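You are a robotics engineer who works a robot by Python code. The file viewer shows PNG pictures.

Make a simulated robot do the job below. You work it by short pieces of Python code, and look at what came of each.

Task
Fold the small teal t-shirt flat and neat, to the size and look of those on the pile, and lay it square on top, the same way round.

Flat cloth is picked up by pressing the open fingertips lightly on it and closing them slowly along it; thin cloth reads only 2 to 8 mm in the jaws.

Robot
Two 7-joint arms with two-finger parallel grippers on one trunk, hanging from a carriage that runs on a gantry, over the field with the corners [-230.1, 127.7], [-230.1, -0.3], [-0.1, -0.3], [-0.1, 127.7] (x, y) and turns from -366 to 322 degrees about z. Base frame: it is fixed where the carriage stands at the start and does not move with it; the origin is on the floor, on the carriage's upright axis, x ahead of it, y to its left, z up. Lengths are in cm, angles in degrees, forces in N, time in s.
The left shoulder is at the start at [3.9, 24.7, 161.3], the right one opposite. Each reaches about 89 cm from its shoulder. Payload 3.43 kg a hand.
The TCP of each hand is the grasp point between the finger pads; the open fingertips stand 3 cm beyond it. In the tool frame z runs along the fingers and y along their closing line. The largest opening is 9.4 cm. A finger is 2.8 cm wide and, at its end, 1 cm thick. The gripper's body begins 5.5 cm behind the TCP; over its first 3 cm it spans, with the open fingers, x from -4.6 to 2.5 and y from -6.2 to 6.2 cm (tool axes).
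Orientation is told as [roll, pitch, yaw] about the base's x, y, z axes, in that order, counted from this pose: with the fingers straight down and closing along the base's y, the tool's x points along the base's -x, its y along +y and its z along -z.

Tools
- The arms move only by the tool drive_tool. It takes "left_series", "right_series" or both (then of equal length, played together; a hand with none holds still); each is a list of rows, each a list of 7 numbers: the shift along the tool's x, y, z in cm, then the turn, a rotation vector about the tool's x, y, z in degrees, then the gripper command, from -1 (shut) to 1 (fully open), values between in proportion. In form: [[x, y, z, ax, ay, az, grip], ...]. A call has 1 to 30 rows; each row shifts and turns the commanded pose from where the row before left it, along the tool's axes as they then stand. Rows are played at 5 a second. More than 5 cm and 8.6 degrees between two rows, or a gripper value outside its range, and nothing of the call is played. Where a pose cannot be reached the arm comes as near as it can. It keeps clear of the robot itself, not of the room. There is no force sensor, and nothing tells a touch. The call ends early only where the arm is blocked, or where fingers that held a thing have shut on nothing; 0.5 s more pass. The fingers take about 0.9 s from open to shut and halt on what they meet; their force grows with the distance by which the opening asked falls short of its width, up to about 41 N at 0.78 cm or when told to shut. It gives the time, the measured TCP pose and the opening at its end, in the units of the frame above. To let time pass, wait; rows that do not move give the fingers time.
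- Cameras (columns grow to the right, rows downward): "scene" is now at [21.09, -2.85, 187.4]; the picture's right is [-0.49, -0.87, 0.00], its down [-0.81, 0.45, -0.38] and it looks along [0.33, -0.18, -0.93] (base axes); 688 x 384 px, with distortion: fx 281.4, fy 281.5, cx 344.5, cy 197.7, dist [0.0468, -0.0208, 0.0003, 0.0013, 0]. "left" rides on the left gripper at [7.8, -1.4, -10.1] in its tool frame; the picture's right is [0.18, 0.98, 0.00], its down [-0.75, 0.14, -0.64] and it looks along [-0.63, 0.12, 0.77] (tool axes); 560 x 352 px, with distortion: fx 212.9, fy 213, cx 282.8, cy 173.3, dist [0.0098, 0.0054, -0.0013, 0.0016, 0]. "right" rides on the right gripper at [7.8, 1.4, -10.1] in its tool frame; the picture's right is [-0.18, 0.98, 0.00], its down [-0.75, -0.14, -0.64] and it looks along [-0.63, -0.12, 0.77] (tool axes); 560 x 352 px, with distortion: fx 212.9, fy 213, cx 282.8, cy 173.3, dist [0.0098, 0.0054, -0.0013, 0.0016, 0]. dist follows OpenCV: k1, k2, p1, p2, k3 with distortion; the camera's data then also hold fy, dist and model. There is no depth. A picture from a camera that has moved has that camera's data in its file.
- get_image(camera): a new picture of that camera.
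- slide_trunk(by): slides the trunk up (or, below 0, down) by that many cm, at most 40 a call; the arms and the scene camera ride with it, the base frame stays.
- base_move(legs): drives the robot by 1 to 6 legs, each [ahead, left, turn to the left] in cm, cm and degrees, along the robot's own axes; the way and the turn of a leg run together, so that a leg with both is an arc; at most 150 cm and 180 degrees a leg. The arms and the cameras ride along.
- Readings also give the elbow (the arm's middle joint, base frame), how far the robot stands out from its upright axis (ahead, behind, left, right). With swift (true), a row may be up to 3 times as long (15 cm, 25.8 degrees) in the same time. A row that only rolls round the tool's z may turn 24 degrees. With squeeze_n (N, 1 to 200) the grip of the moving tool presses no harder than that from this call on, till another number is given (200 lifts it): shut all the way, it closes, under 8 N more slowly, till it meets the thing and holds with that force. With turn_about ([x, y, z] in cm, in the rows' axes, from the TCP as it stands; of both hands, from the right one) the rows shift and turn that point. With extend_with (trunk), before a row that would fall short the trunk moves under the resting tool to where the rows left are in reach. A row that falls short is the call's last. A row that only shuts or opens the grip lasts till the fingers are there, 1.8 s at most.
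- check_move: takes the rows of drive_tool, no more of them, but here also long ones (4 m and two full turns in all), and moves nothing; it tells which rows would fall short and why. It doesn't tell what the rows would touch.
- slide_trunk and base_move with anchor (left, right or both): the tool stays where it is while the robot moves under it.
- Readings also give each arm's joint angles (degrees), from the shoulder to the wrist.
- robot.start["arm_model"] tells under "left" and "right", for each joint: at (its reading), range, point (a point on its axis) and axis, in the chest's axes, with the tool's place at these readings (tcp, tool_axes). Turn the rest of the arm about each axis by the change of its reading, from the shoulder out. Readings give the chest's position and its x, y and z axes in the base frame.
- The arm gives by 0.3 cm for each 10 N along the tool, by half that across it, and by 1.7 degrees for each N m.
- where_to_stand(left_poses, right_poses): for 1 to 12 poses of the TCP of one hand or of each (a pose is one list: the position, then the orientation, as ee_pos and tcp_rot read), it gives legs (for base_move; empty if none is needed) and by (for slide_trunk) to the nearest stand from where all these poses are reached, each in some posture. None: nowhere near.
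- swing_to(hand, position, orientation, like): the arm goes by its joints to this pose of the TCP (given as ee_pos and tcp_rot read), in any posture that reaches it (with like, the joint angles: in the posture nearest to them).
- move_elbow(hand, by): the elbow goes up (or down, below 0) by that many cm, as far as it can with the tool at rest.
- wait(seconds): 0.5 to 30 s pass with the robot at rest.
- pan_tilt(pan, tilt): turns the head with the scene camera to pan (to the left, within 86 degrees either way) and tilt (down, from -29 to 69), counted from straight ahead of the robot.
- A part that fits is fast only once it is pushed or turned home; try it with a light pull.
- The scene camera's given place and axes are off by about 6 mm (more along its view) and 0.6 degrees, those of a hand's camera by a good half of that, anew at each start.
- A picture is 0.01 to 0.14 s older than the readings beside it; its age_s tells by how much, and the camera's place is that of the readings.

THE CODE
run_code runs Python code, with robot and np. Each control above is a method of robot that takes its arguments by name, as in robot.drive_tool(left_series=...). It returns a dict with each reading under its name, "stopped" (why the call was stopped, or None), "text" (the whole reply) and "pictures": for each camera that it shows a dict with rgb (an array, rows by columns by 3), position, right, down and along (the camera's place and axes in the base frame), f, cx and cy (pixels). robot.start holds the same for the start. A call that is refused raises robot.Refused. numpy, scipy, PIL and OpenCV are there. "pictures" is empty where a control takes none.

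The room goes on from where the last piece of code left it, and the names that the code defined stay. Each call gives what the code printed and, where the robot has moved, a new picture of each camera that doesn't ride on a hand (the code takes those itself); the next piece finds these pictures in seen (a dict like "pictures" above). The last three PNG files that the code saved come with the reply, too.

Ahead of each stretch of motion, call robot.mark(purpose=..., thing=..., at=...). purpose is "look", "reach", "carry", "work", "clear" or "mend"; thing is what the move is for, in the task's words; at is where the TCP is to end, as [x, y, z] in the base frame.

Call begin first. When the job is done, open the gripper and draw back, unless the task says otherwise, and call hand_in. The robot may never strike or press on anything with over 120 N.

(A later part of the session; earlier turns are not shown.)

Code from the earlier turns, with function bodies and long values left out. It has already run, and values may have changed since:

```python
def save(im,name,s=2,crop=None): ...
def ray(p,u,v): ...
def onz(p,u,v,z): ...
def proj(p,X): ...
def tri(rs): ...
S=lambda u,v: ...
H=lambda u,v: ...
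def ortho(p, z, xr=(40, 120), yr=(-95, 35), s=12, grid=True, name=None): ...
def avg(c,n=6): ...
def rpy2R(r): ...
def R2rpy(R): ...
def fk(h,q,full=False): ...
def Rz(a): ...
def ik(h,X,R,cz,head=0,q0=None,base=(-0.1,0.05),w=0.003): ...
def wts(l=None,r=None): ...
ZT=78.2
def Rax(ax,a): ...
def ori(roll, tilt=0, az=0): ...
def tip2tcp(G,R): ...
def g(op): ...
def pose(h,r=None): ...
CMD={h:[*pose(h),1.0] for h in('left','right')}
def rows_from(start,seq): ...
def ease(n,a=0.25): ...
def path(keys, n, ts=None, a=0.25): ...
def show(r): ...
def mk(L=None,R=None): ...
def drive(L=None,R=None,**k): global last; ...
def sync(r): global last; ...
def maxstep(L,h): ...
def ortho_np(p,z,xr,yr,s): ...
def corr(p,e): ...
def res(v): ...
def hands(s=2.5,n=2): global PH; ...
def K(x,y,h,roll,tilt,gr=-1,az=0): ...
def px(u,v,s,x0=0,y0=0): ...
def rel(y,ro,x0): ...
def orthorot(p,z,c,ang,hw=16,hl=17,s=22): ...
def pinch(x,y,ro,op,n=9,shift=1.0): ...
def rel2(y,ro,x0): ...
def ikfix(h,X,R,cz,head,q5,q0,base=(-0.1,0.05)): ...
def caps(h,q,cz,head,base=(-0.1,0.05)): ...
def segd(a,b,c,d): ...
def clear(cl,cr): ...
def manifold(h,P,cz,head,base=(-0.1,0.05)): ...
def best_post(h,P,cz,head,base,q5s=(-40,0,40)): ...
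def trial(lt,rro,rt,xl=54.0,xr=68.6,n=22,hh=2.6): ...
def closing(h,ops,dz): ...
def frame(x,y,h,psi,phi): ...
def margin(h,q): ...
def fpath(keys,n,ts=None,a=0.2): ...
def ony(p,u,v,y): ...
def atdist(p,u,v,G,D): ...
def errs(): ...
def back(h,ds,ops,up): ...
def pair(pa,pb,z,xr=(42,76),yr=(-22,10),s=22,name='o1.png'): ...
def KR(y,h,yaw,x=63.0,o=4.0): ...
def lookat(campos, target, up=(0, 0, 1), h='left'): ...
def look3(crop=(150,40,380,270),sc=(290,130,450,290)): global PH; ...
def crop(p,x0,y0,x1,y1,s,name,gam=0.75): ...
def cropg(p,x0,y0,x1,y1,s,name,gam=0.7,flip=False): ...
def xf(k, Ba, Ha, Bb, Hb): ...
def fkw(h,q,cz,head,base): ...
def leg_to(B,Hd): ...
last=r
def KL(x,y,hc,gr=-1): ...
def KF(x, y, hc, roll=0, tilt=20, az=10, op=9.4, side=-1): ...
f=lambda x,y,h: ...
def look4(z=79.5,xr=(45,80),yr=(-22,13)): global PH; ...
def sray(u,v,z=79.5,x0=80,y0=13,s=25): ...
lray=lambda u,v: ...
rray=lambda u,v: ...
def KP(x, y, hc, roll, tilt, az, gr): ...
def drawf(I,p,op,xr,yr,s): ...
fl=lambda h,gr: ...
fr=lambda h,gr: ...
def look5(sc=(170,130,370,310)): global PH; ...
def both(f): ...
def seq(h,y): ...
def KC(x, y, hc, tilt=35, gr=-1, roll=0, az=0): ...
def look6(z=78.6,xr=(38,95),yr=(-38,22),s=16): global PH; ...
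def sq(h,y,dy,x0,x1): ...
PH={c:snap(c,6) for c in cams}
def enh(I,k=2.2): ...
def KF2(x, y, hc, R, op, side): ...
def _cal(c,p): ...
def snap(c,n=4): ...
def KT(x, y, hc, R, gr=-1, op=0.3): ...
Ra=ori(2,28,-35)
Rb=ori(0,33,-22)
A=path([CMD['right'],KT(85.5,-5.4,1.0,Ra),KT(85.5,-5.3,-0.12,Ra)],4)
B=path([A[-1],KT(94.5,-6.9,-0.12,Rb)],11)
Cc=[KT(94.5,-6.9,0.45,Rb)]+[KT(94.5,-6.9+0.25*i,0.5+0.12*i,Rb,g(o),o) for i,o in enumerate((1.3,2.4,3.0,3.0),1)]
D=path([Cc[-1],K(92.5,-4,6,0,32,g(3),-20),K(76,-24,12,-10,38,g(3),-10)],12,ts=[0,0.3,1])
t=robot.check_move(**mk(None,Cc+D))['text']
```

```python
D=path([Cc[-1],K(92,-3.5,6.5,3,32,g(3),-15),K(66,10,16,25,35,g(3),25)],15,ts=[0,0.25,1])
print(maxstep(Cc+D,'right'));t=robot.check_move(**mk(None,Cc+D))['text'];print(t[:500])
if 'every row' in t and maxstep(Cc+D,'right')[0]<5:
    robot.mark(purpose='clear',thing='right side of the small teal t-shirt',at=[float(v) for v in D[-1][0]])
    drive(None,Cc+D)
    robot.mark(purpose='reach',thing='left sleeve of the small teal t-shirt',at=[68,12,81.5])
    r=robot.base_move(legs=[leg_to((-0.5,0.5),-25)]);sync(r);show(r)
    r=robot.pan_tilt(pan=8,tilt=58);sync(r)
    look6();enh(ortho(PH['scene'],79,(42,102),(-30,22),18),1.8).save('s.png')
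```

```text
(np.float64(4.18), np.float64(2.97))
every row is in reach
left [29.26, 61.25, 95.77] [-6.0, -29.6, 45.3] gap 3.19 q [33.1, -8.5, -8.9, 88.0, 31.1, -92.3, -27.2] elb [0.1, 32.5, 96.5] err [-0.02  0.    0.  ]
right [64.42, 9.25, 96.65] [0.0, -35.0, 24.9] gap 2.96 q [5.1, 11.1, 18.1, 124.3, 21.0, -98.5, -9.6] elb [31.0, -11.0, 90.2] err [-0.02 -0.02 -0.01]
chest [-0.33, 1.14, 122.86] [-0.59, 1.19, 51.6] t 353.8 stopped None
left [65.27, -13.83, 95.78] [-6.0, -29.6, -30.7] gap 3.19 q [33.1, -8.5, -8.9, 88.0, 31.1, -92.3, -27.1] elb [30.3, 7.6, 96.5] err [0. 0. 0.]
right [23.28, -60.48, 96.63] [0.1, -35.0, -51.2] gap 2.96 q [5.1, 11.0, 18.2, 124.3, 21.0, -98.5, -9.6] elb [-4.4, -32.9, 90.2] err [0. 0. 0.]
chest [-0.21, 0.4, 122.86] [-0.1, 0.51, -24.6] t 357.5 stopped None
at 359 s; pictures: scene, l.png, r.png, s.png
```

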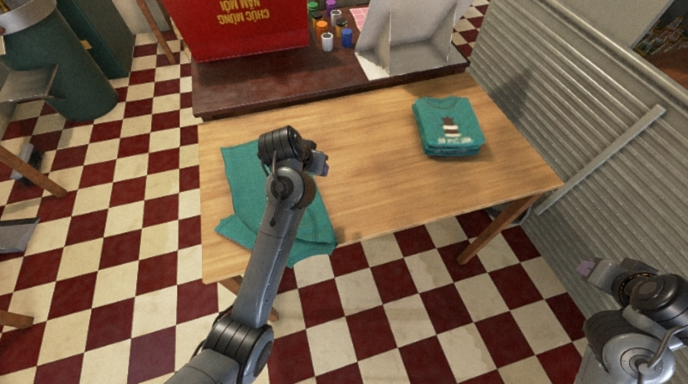

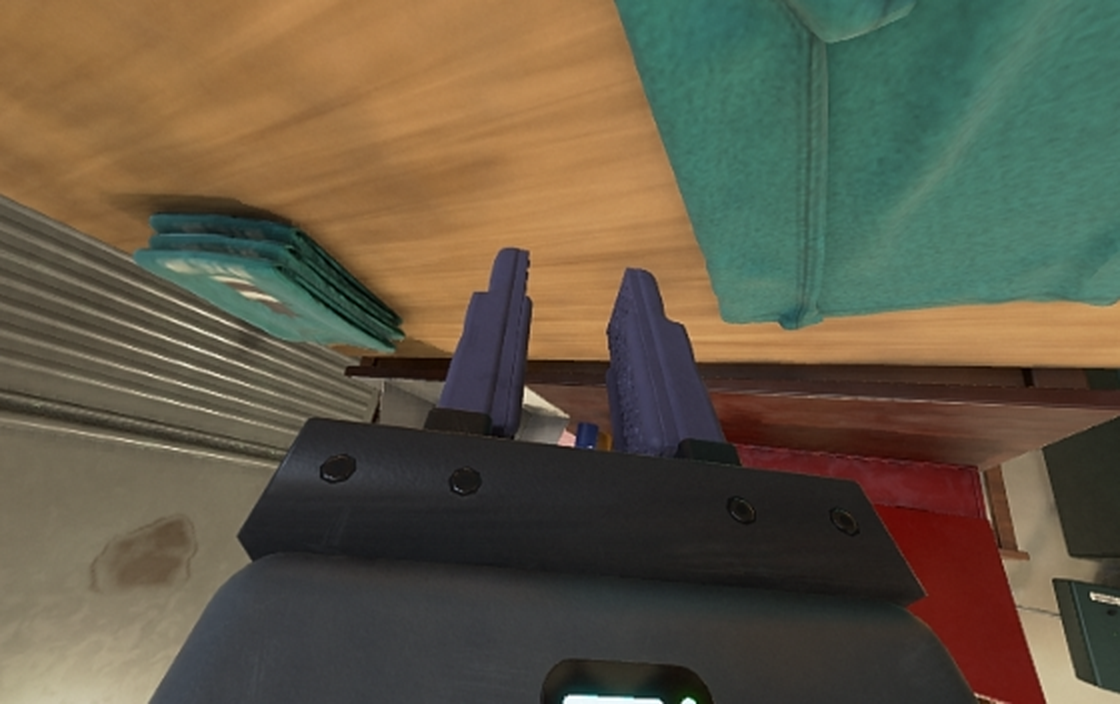

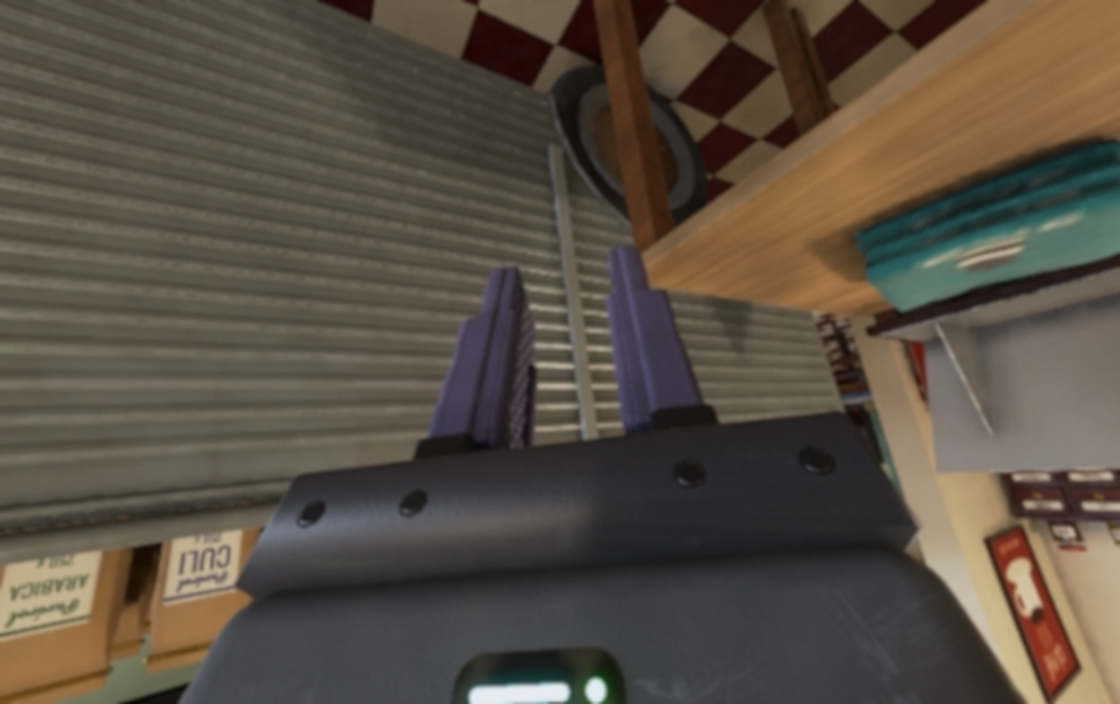

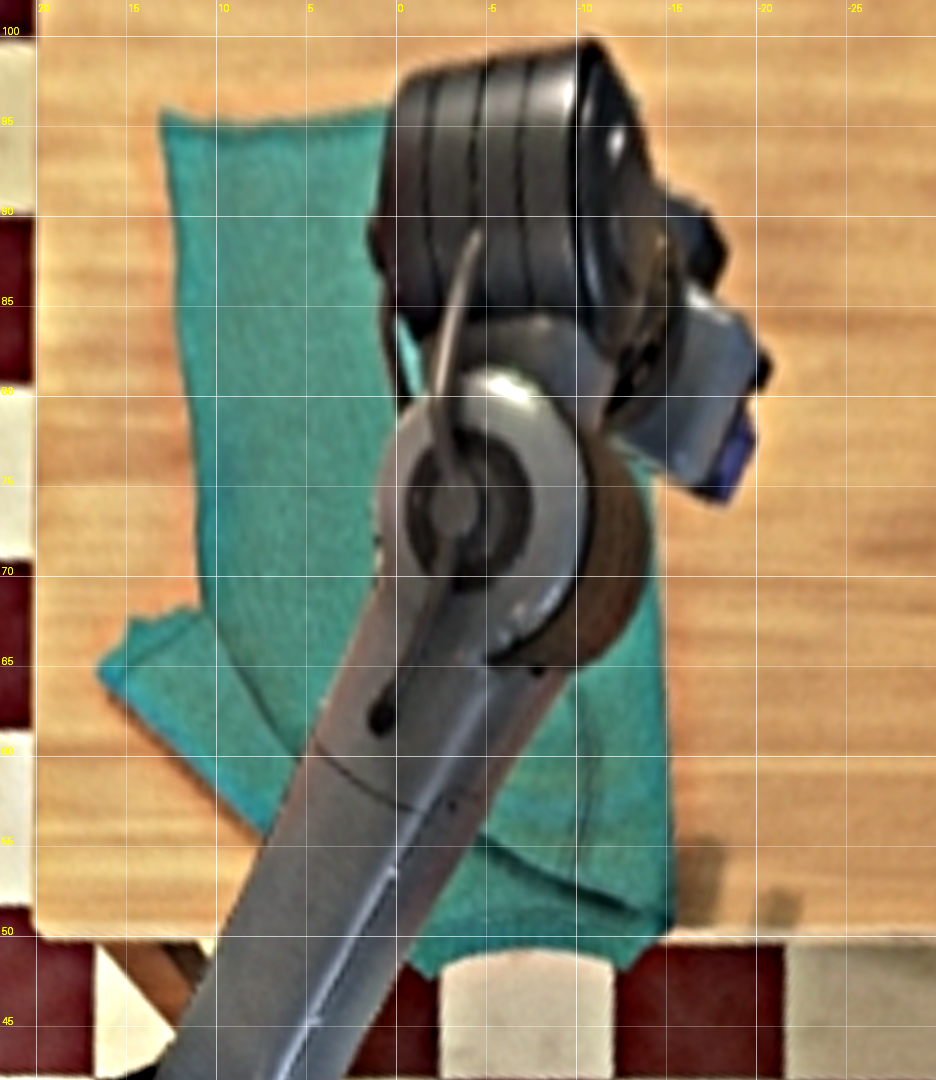

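```python
L_=path([CMD['left'],K(64,8,13,15,30,g(3.5),5),K(62,17,8,40,22,g(3.5),20)],15,ts=[0,0.6,1])
print(maxstep(L_,'left'));t=robot.check_move(**mk(L_,None))['text'];print(t[:500])
if 'every row' in t:
    robot.mark(purpose='reach',thing='left sleeve of the small teal t-shirt',at=[63.5,14.5,81.5])
    drive(L_,None)
    look6();enh(ortho(PH['scene'],79,(42,102),(-30,22),18),1.8).save('s.png')
```

```text
(np.float64(3.34), np.float64(6.51))
every row is in reach
left [61.0, 16.63, 89.04] [-7.7, -20.7, 41.3] gap 3.5 q [13.3, 32.9, -18.6, 108.4, 58.5, -108.6, 26.0] elb [29.6, 33.2, 95.4] err [0.06 0.01 0.06]
right [23.27, -60.47, 96.64] [0.1, -35.0, -51.2] gap 2.96 q [5.1, 11.0, 18.2, 124.3, 21.0, -98.5, -9.6] elb [-4.4, -32.9, 90.2] err [0. 0. 0.]
chest [-0.21, 0.41, 122.87] [-0.1, 0.51, -24.6] t 362.3 stopped None
at 362 s; pictures: scene, l.png, r.png, s.png
```

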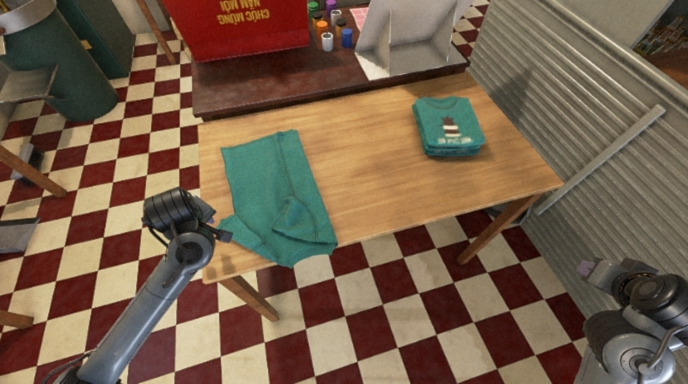

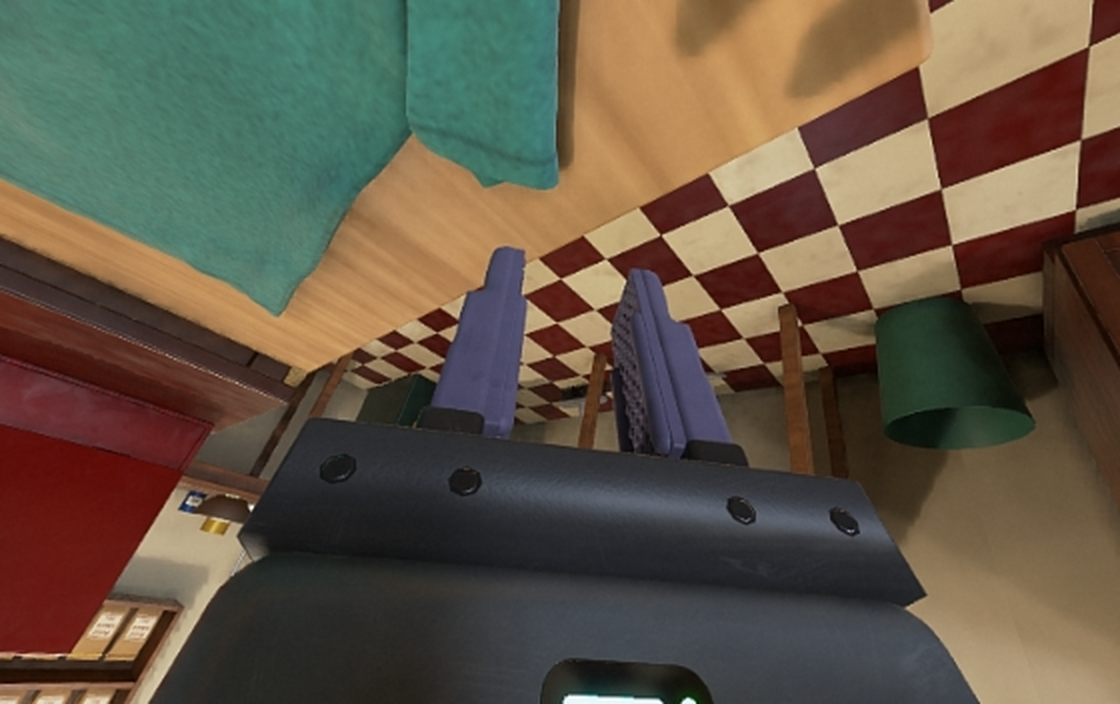

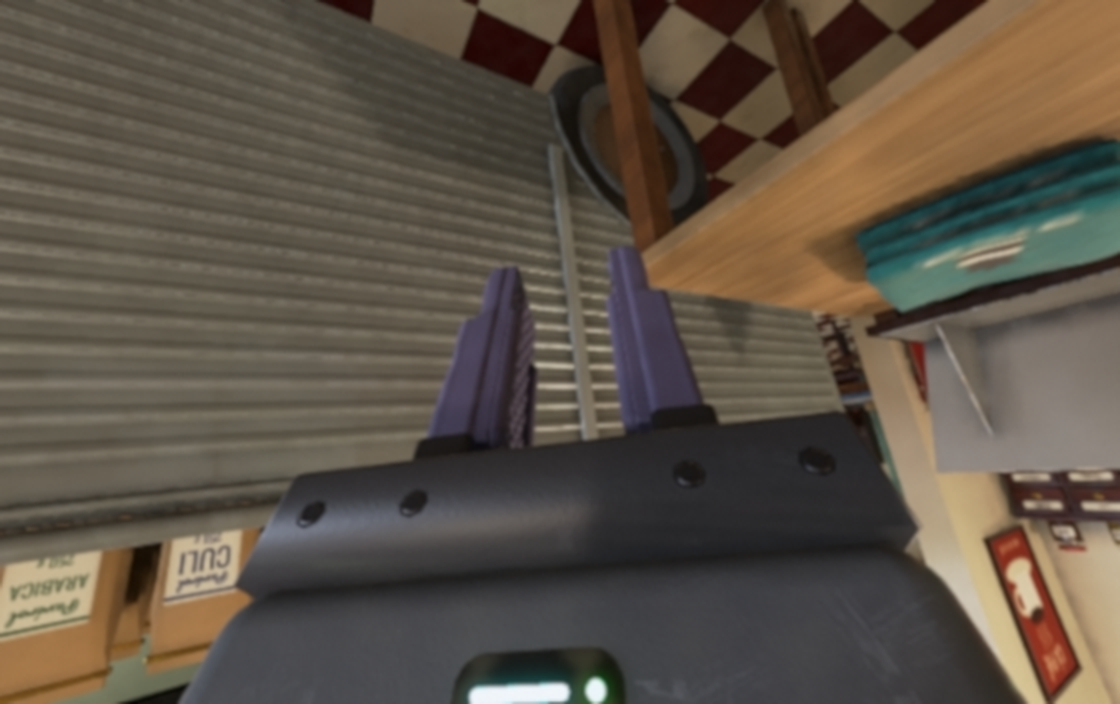

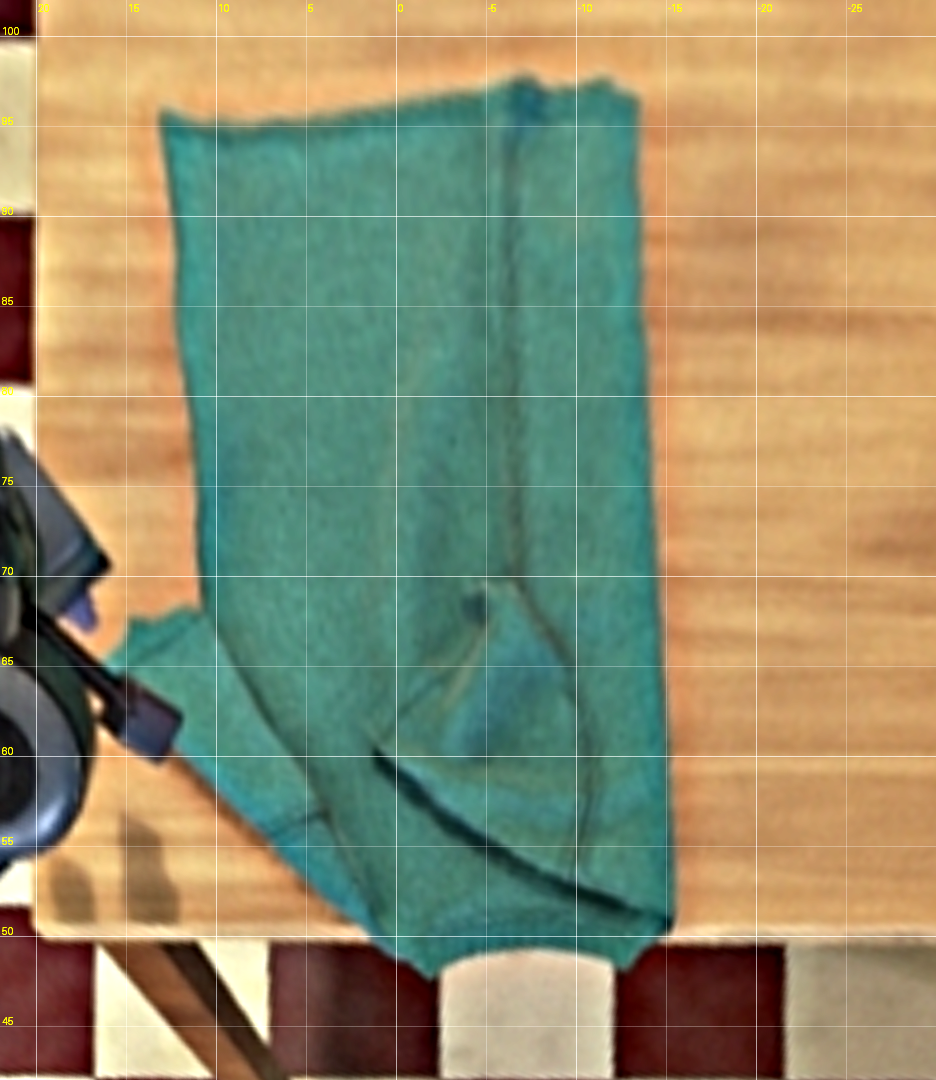

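```python
a=onz(PH['left'],559/2,5/2,79.0);b=onz(PH['left'],556/2,185/2,79.0);print(a.round(1),b.round(1),onz(PH['left'],487/2,186/2,78.4).round(1))
u=(b-a)[:2];u/=np.linalg.norm(u);ang=np.degrees(np.arctan2(u[1],u[0]));print(ang)
E=b[:2]-2.5*u;nn=np.array([u[1],-u[0]]);Pn=E+2.0*nn;print(E,Pn)
for tilt,az in ((12,ang),(15,ang-5),(18,ang)):
    Rr=ori(ang,tilt,az)
    A=path([CMD['left'],KF2(*Pn,2.5,Rr,3.2,-1),KF2(*Pn,-0.02,Rr,3.2,-1)],7,ts=[0,0.65,1])
    print(tilt,az,round(KF2.other,2),robot.check_move(**mk(A,None))['text'][:300])
```

```text
[59.8 11.6 79. ] [64.7 16.8 79. ] [68.2 15.1 78.4]
46.7437706421511
[62.95544832 14.99909269] [64.41204126 13.62856833]
12 46.7437706421511 0.0 every row is in reach
15 41.7437706421511 -0.09 every row is in reach
18 46.7437706421511 0.0 every row is in reach
at 362 s; pictures: scene
```

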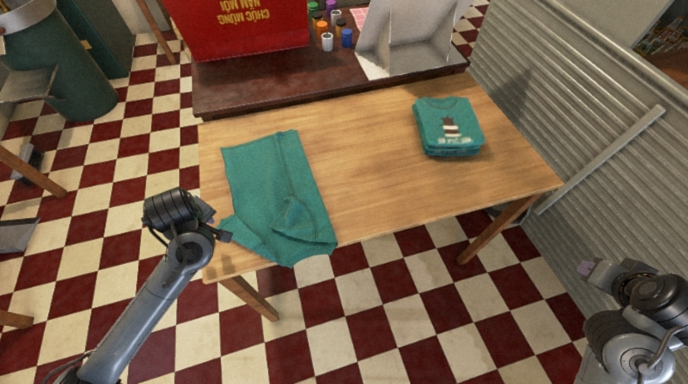

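```python
Rr=ori(ang,14,ang)
A=path([CMD['left'],KF2(*Pn,2.5,Rr,3.2,-1),KF2(*Pn,-0.02,Rr,3.2,-1)],7,ts=[0,0.65,1])
B=[KF2(*Pn,h,Rr,o,-1) for o,h in((2.75,-0.02),(2.3,-0.02),(1.85,-0.02),(1.35,0.0))]
k=KF2(*Pn,0.05,Rr,0.5,-1);B+=[(k[0],k[1],-1),(k[0]+[0,0,0.01],k[1],-1)]
D=path([B[-1],K(62,14.5,5,35,22,-1,25),K(60.3,10.5,11,12,35,-1,8)],9)
print(maxstep(A+B+D,'left'));t=robot.check_move(**mk(A+B+D,None))['text'];print(t[:500])
if 'every row' in t:
    robot.mark(purpose='reach',thing='left sleeve of the small teal t-shirt',at=[float(v) for v in B[-1][0]])
    r=drive(A+B,None)
    if r['left_finger_gap']>0.08:
        robot.mark(purpose='work',thing='left side of the small teal t-shirt',at=[float(v) for v in D[-1][0]])
        drive(D,None)
    look6();enh(ortho(PH['scene'],79,(42,102),(-30,22),18),1.8).save('s.png')
```

```text
(np.float64(2.1), np.float64(7.14))
every row is in reach
left [63.73, 13.32, 81.62] [-0.1, -14.0, 47.0] gap 0.46 q [21.6, 21.9, -19.7, 85.9, 55.3, -105.8, 29.6] elb [31.6, 25.8, 94.4] err [-0.    0.05  0.11]
right [23.28, -60.45, 96.62] [0.1, -35.0, -51.2] gap 2.96 q [5.1, 11.0, 18.2, 124.3, 21.0, -98.5, -9.6] elb [-4.4, -32.9, 90.2] err [ 0.01  0.02 -0.02]
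chest [-0.21, 0.43, 122.87] [-0.11, 0.51, -24.6] t 365.2 stopped None
left [58.59, 10.3, 91.75] [-2.9, -34.6, 13.0] gap 0.34 q [12.7, 37.3, -30.4, 119.7, 51.1, -98.8, 21.1] elb [29.5, 35.1, 96.3] err [-0.01  0.04  0.09]
right [23.29, -60.48, 96.65] [0.1, -35.0, -51.2] gap 2.96 q [5.1, 11.0, 18.2, 124.3, 21.0, -98.5, -9.6] elb [-4.4, -32.9, 90.2] err [ 0.02 -0.01  0.01]
chest [-0.2, 0.4, 122.88] [-0.1, 0.51, -24.6] t 367.6 stopped None
at 368 s; pictures: scene, l.png, r.png, s.png
```

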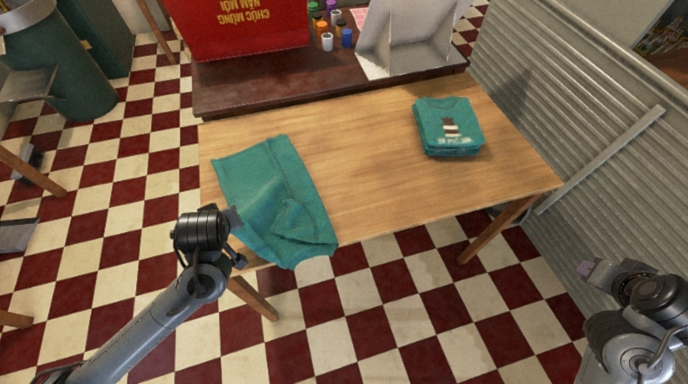

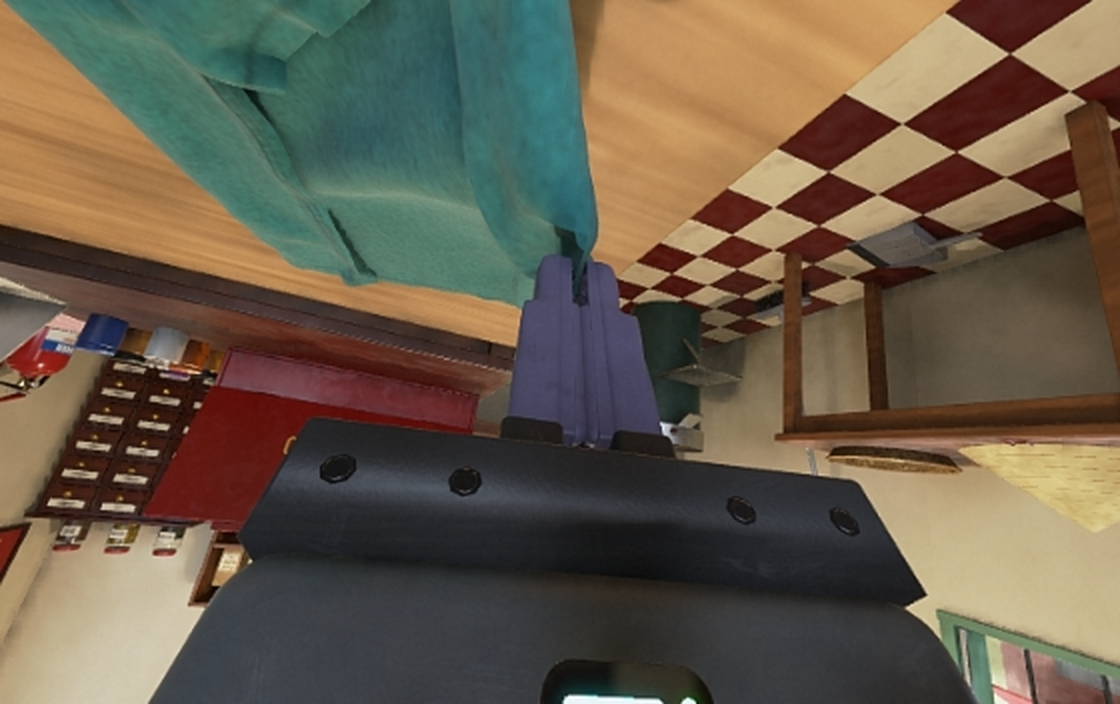

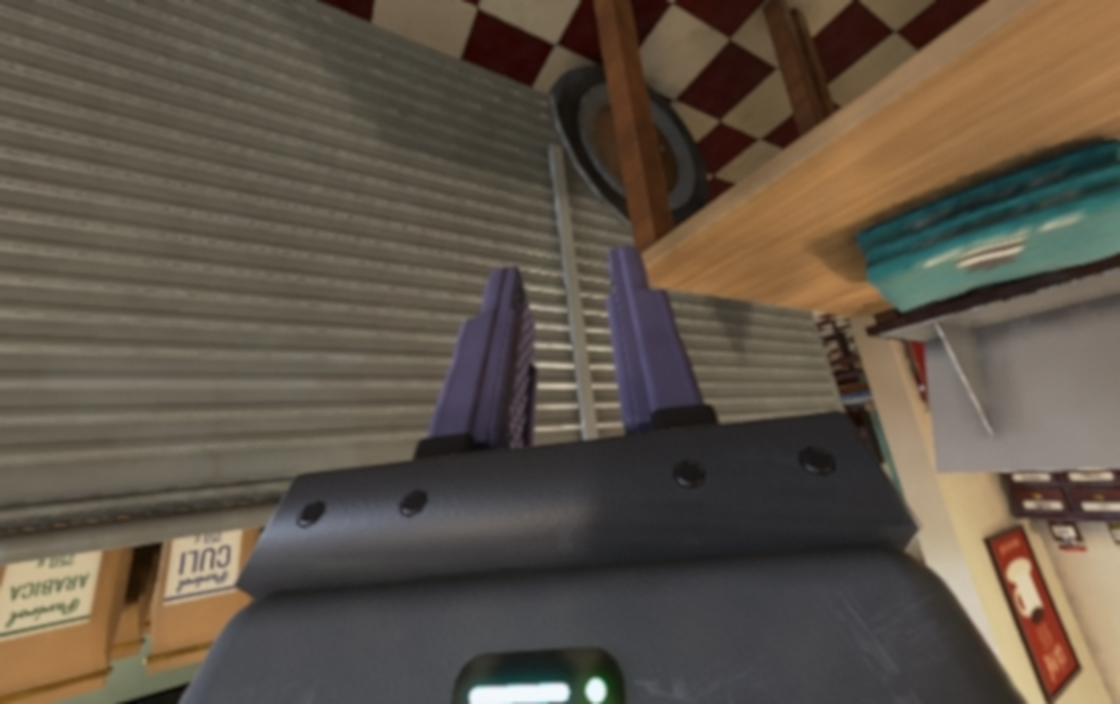

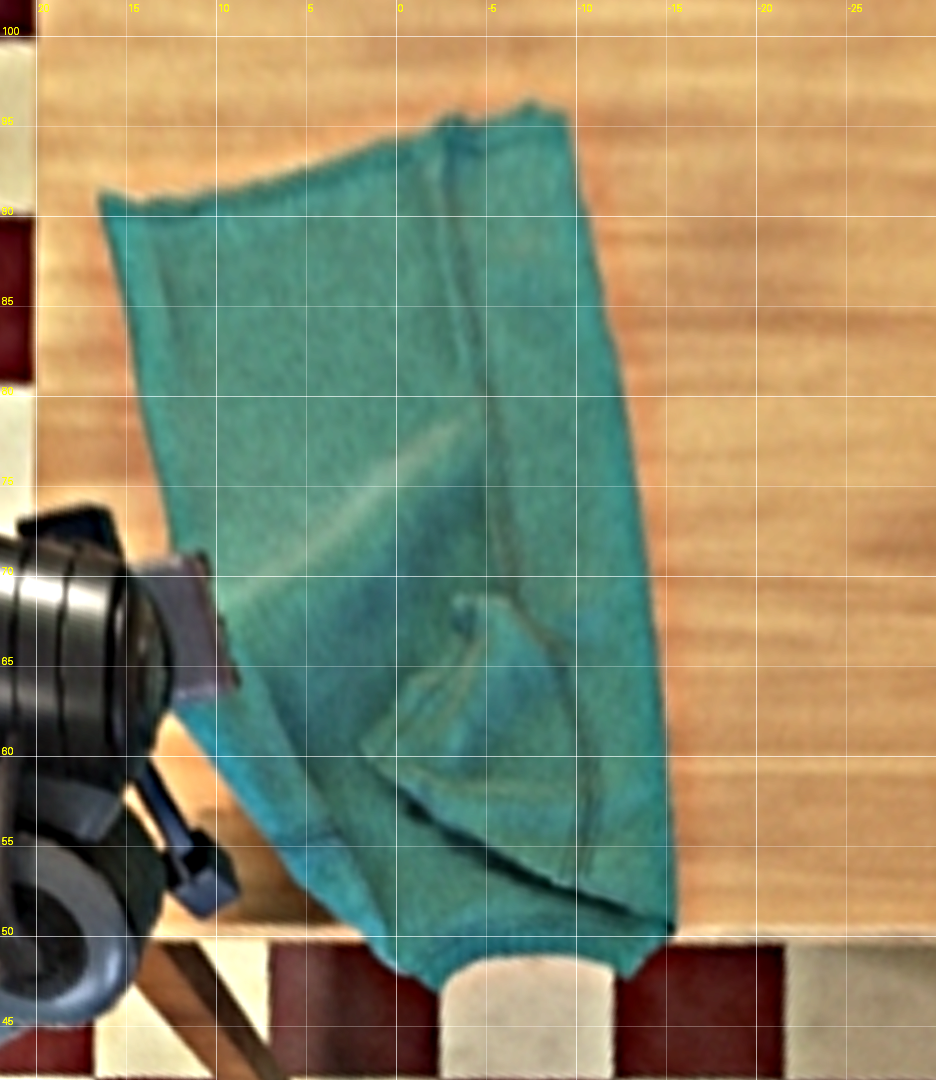

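```python
PH={c:snap(c,6) for c in ('left','scene')}
cropg(PH['left'],210,0,340,170,7,'l.png',gam=0.8)
cropg(PH['scene'],195,170,305,280,10,'s.png',gam=0.8)
```

```text
at 368 s; pictures: l.png, s.png
```

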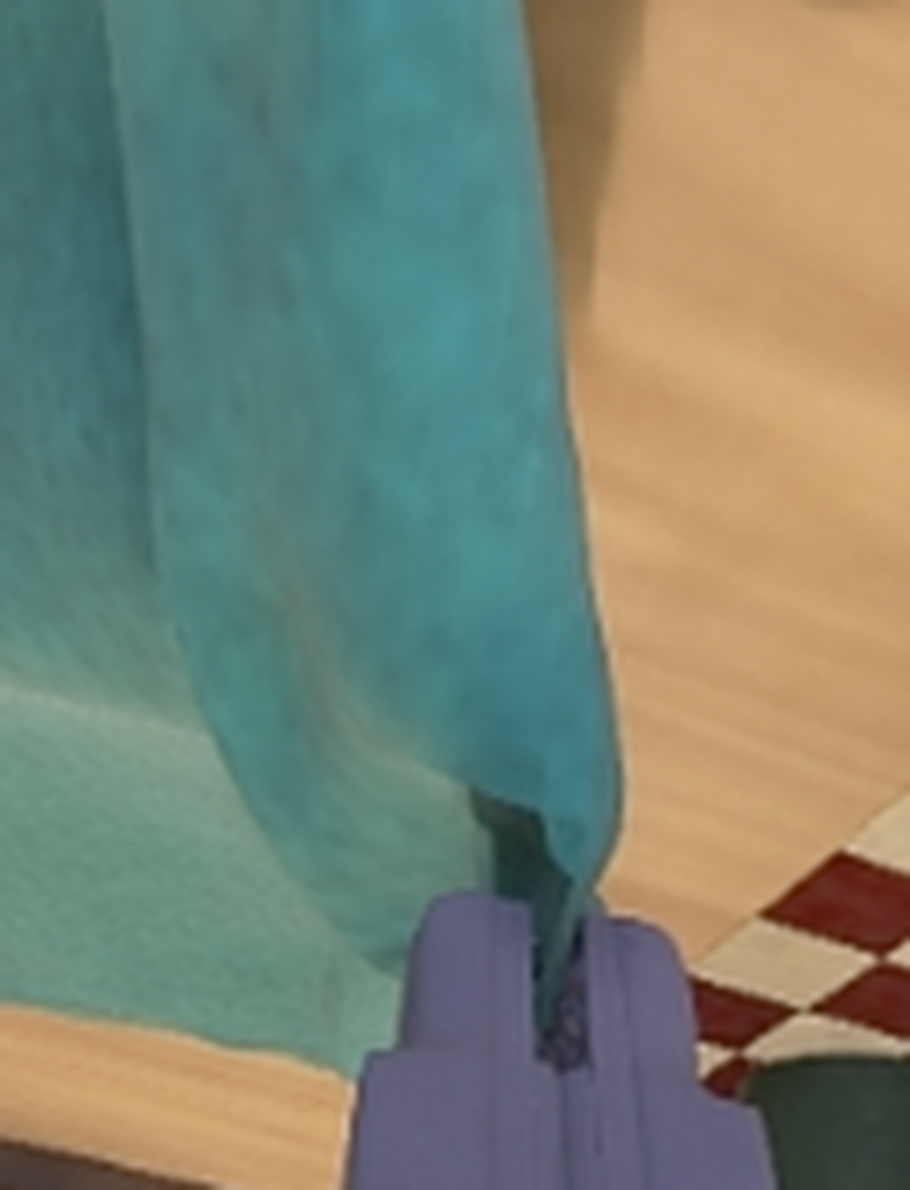

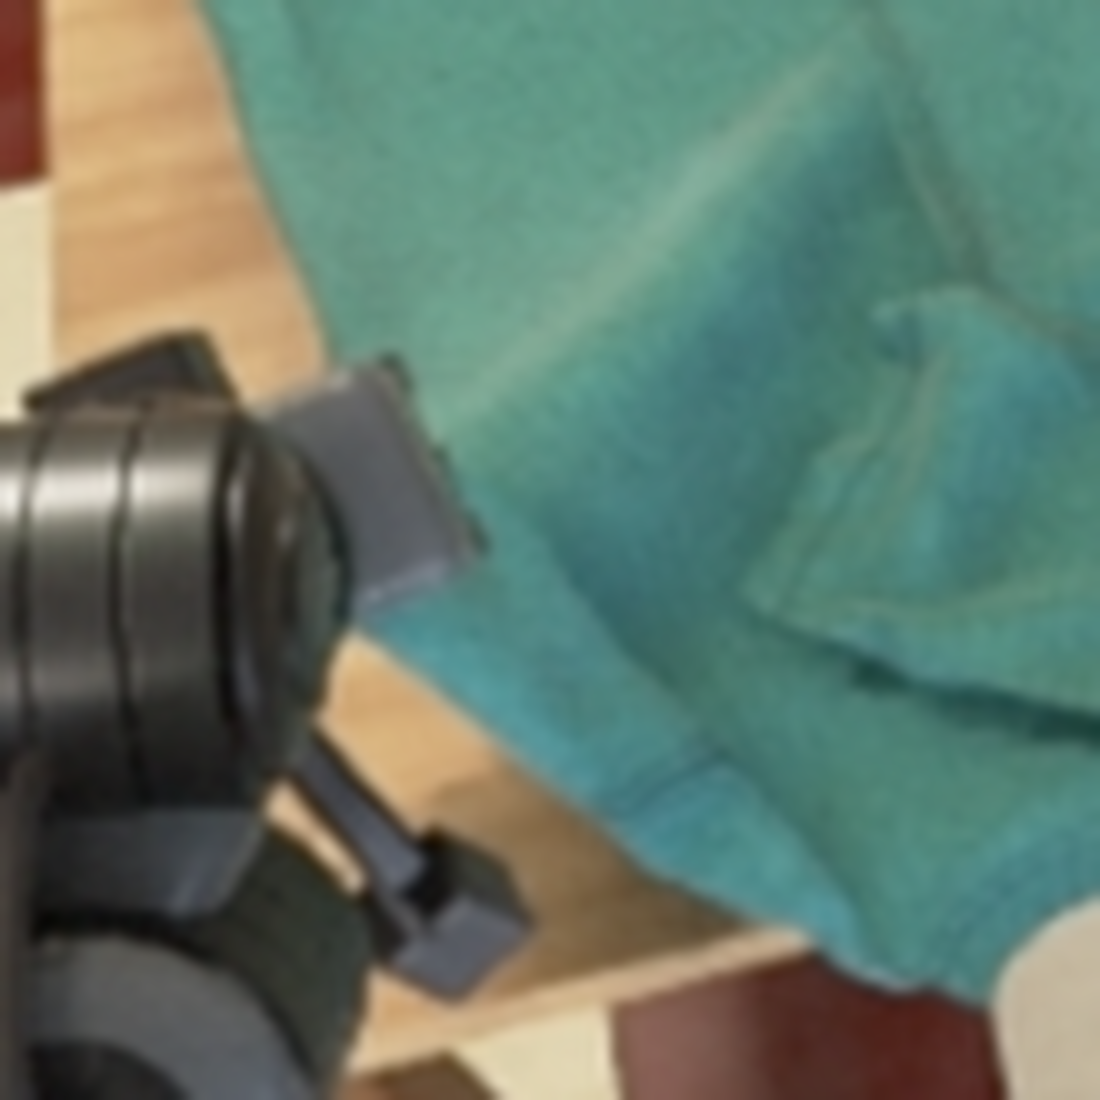

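```python
A=path([CMD['left'],K(63.3,13.0,5.5,35,22,-1,28),K(65.2,13.4,1.3,44,15,-1,44)],8)
B=[K(65.2,13.4,1.3+0.1*i,44,15,g(o),44) for i,o in enumerate((1.3,2.4,3.4,3.4),1)]
D=path([B[-1],K(63.5,14,6,44,17,g(3.4),40)],4)
print(maxstep(A+B+D,'left'));t=robot.check_move(**mk(A+B+D,None))['text'];print(t[:500])
if 'every row' in t:
    robot.mark(purpose='mend',thing='left sleeve of the small teal t-shirt',at=[float(v) for v in D[-1][0]])
    r=drive(A+B+D,None)
    look6();enh(ortho(PH['scene'],79,(42,102),(-30,22),18),1.8).save('s.png')
```

```text
(np.float64(2.08), np.float64(8.06))
every row is in reach
left [62.81, 13.53, 87.15] [-1.1, -17.0, 44.4] gap 3.38 q [22.9, 30.4, -26.0, 96.2, 55.5, -113.5, 33.0] elb [33.1, 29.8, 96.4] err [-0.02  0.09  0.08]
right [23.28, -60.47, 96.65] [0.1, -35.0, -51.2] gap 2.96 q [5.1, 11.0, 18.2, 124.3, 21.0, -98.5, -9.6] elb [-4.4, -32.9, 90.2] err [0.01 0.   0.01]
chest [-0.21, 0.41, 122.88] [-0.1, 0.51, -24.6] t 371.4 stopped None
at 371 s; pictures: scene, l.png, r.png, s.png
```

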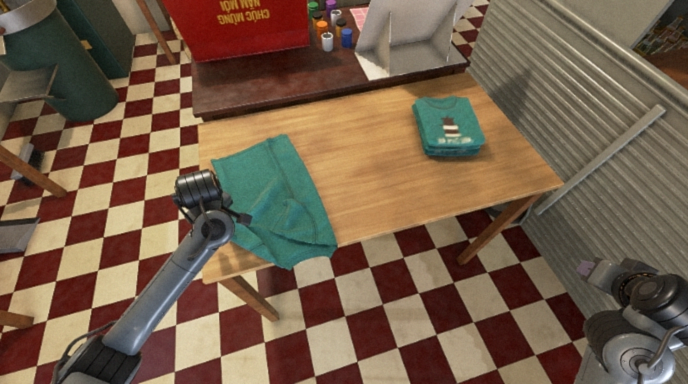

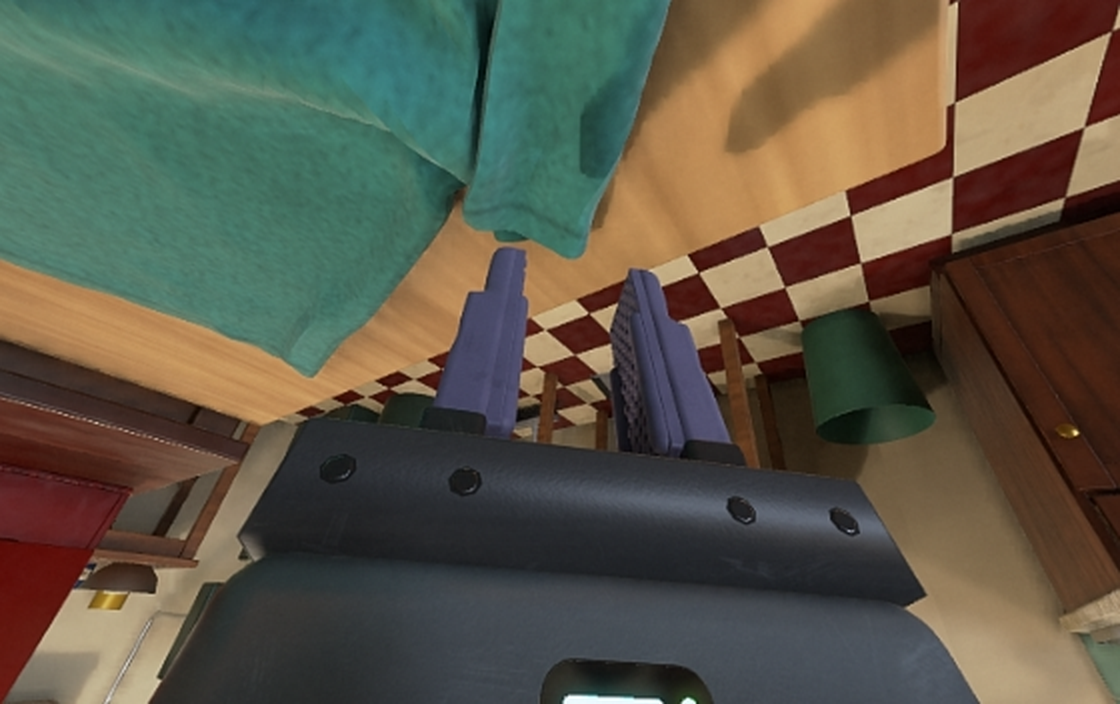

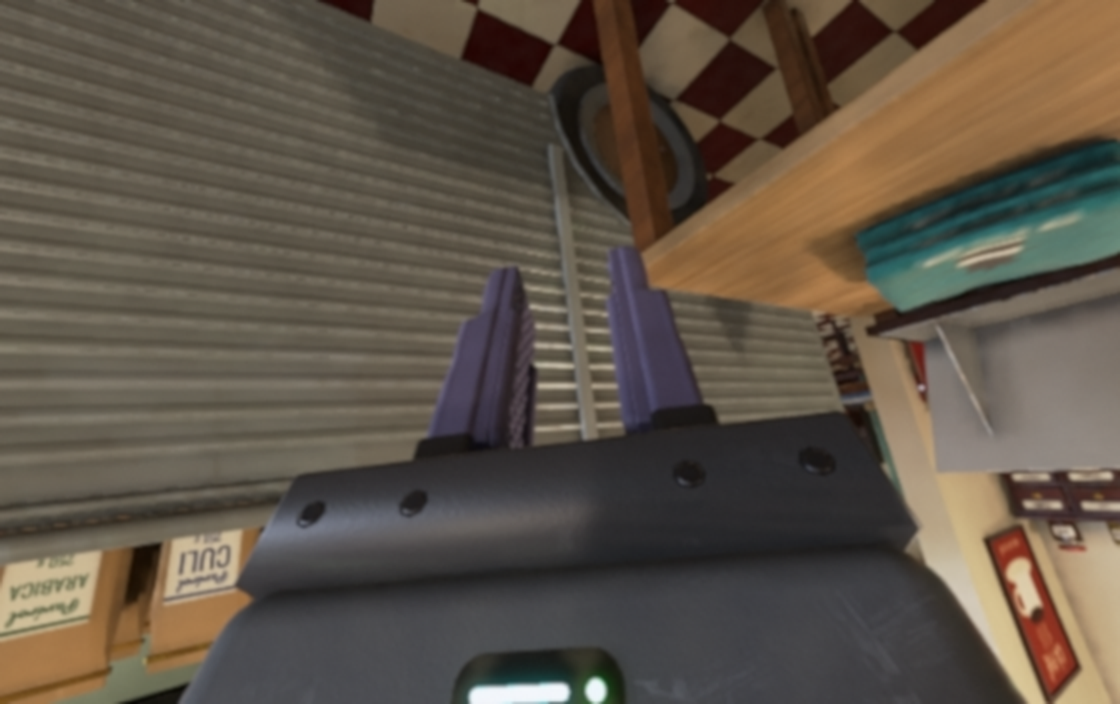

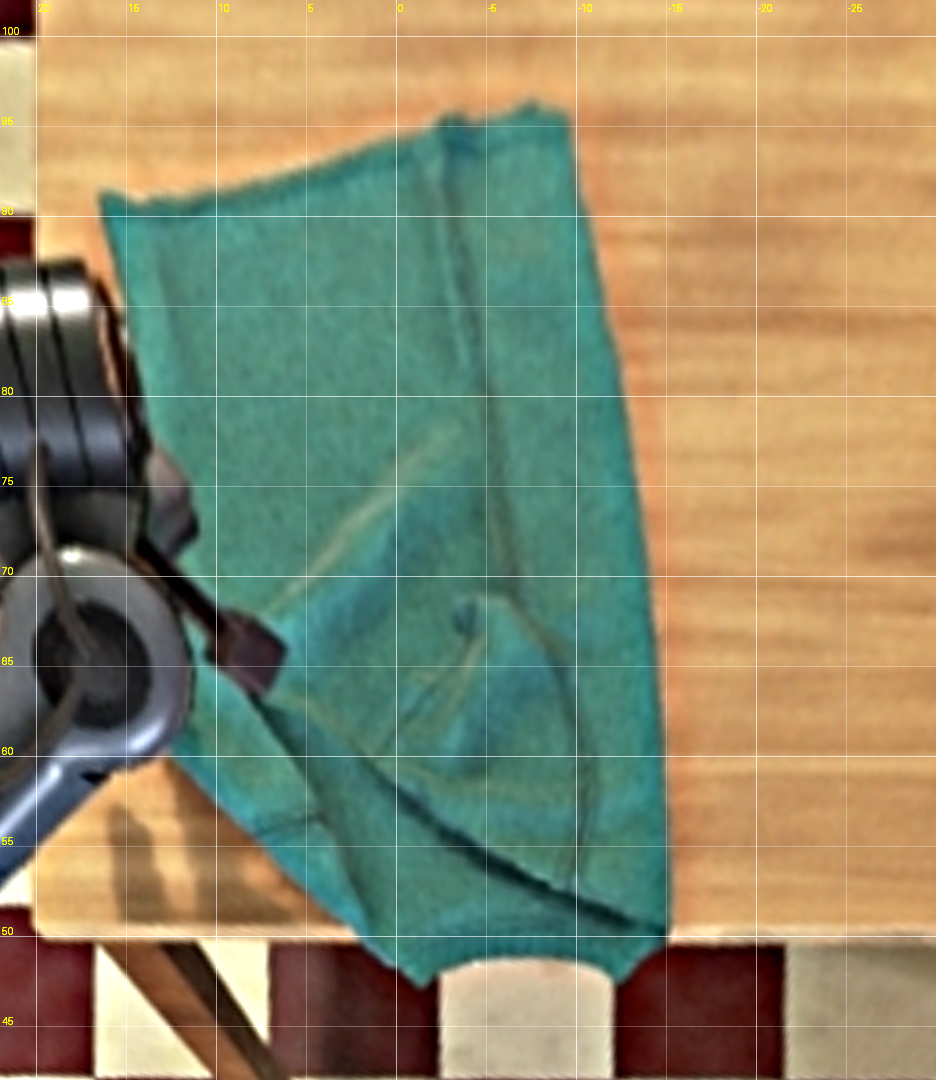

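```python
PA=snap('left',6)
cropg(PA,210,0,350,160,7,'l.png',gam=0.8)
for z in (78.5,79.5,80.5):
    print(z,[onz(PA,u/2,v/2,z)[:2].round(1).tolist() for u,v in((578,258),(593,215),(625,150),(665,10),(505,240),(466,210),(535,238))])
print(PA['position'])
```

```text
78.5 [[66.0, 17.5], [63.8, 15.6], [61.1, 13.7], [57.9, 10.4], [68.4, 14.6], [68.7, 12.2], [67.0, 15.3]]
79.5 [[65.4, 16.7], [63.4, 15.0], [60.8, 13.1], [57.8, 10.1], [67.6, 14.0], [67.9, 11.8], [66.3, 14.6]]
80.5 [[64.8, 15.9], [62.9, 14.3], [60.5, 12.6], [57.7, 9.7], [66.8, 13.4], [67.1, 11.3], [65.7, 14.0]]
[56.37035505  5.02523274 94.41214606]
at 371 s; pictures: l.png
```

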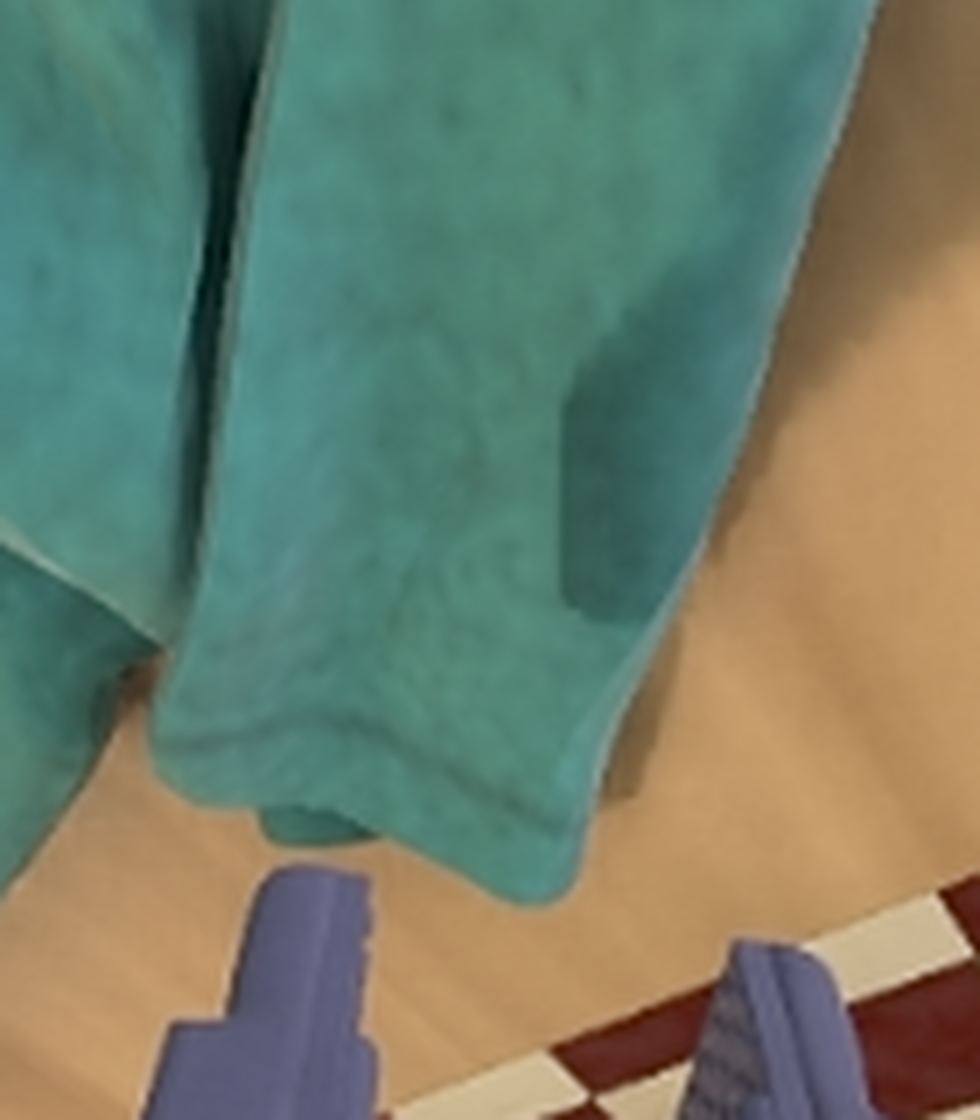

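```python
X,R=pose('left')
tipo=X+R@np.array([0,3.38/2+0.5,3.0])
sh=onz(PA,737/2,152/2,78.0);ld=tipo-sh;ld/=np.linalg.norm(ld);print(tipo.round(1),sh.round(1),ld.round(2))
shc=onz(PA,210+632/7,798/7,78.0);print(shc.round(1))
print(tri([(shc,ld),ray(PA,210+560/7,900/7)]))
for (u,v) in((680,620),(760,420),(830,350)):
    s_=onz(PA,210+u/7,v/7,78.0);print(s_.round(1),[(s_+ld*(z-78)/ld[2]).round(1).tolist() for z in(79,80,81)])
```

```text
[62.  15.7 84.2] [57.6 16.5 78. ] [ 0.57 -0.11  0.81]
[64.2 16.8 78. ]
(array([65.23426518, 16.66898524, 79.52707148]), [0.04, 0.04])
[62.2 14.8 78. ] [[62.9, 14.7, 79.0], [63.6, 14.5, 80.0], [64.3, 14.4, 81.0]]
[60.3 13.1 78. ] [[61.0, 13.0, 79.0], [61.7, 12.9, 80.0], [62.4, 12.7, 81.0]]
[59.3 12.9 78. ] [[60.0, 12.8, 79.0], [60.7, 12.6, 80.0], [61.4, 12.5, 81.0]]
at 371 s; pictures: none, as the robot has not moved
```

```python
Pn=np.array([65.85,15.05]);Rr=ori(44,18,66)
A=path([CMD['left'],KF2(*Pn,2.5,Rr,2.9,-1),KF2(*Pn,0.0,Rr,2.9,-1)],6,ts=[0,0.6,1]);print(KF2.other)
B=[KF2(*Pn,h,Rr,o,-1) for o,h in((2.4,0.0),(1.9,0.02),(1.35,0.1))]
k=KF2(*Pn,0.25,Rr,0.5,-1);B+=[(k[0],k[1],-1),(k[0]+[0,0,0.01],k[1],-1)]
D=path([B[-1],K(63.5,17,4,48,22,-1,45),K(60.3,17.5,7,52,28,-1,30)],7)
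print(maxstep(A+B+D,'left'));t=robot.check_move(**mk(A+B+D,None))['text'];print(t[:500])
if 'every row' in t:
    robot.mark(purpose='mend',thing='left sleeve of the small teal t-shirt',at=[float(v) for v in B[-1][0]])
    r=drive(A+B,None)
    if r['left_finger_gap']>0.08:
        robot.mark(purpose='work',thing='left side of the small teal t-shirt',at=[float(v) for v in D[-1][0]])
        drive(D,None)
    look6();enh(ortho(PH['scene'],79,(42,102),(-30,22),18),1.8).save('s.png')
```

```text
0.4514632339246507
(np.float64(1.62), np.float64(3.54))
every row is in reach
left [65.3, 14.4, 81.92] [7.0, -16.4, 42.8] gap 0.3 q [26.3, 24.4, -24.5, 80.0, 51.4, -108.2, 30.3] elb [33.9, 26.0, 96.0] err [0.   0.02 0.06]
right [23.27, -60.47, 96.64] [0.1, -35.0, -51.2] gap 2.96 q [5.1, 11.0, 18.2, 124.3, 21.0, -98.5, -9.6] elb [-4.4, -32.9, 90.2] err [0. 0. 0.]
chest [-0.21, 0.41, 122.87] [-0.1, 0.51, -24.6] t 373.8 stopped None
left [59.06, 16.76, 87.93] [-11.2, -25.9, 54.6] gap 0.3 q [14.2, 42.2, -32.5, 111.6, 61.1, -107.1, 48.8] elb [30.7, 37.0, 98.1] err [-0.02 -0.04  0.08]
right [23.27, -60.47, 96.64] [0.1, -35.0, -51.2] gap 2.96 q [5.1, 11.0, 18.2, 124.3, 21.0, -98.5, -9.6] elb [-4.4, -32.9, 90.2] err [0. 0. 0.]
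chest [-0.21, 0.41, 122.87] [-0.1, 0.51, -24.6] t 375.5 stopped None
at 376 s; pictures: scene, l.png, r.png, s.png
```

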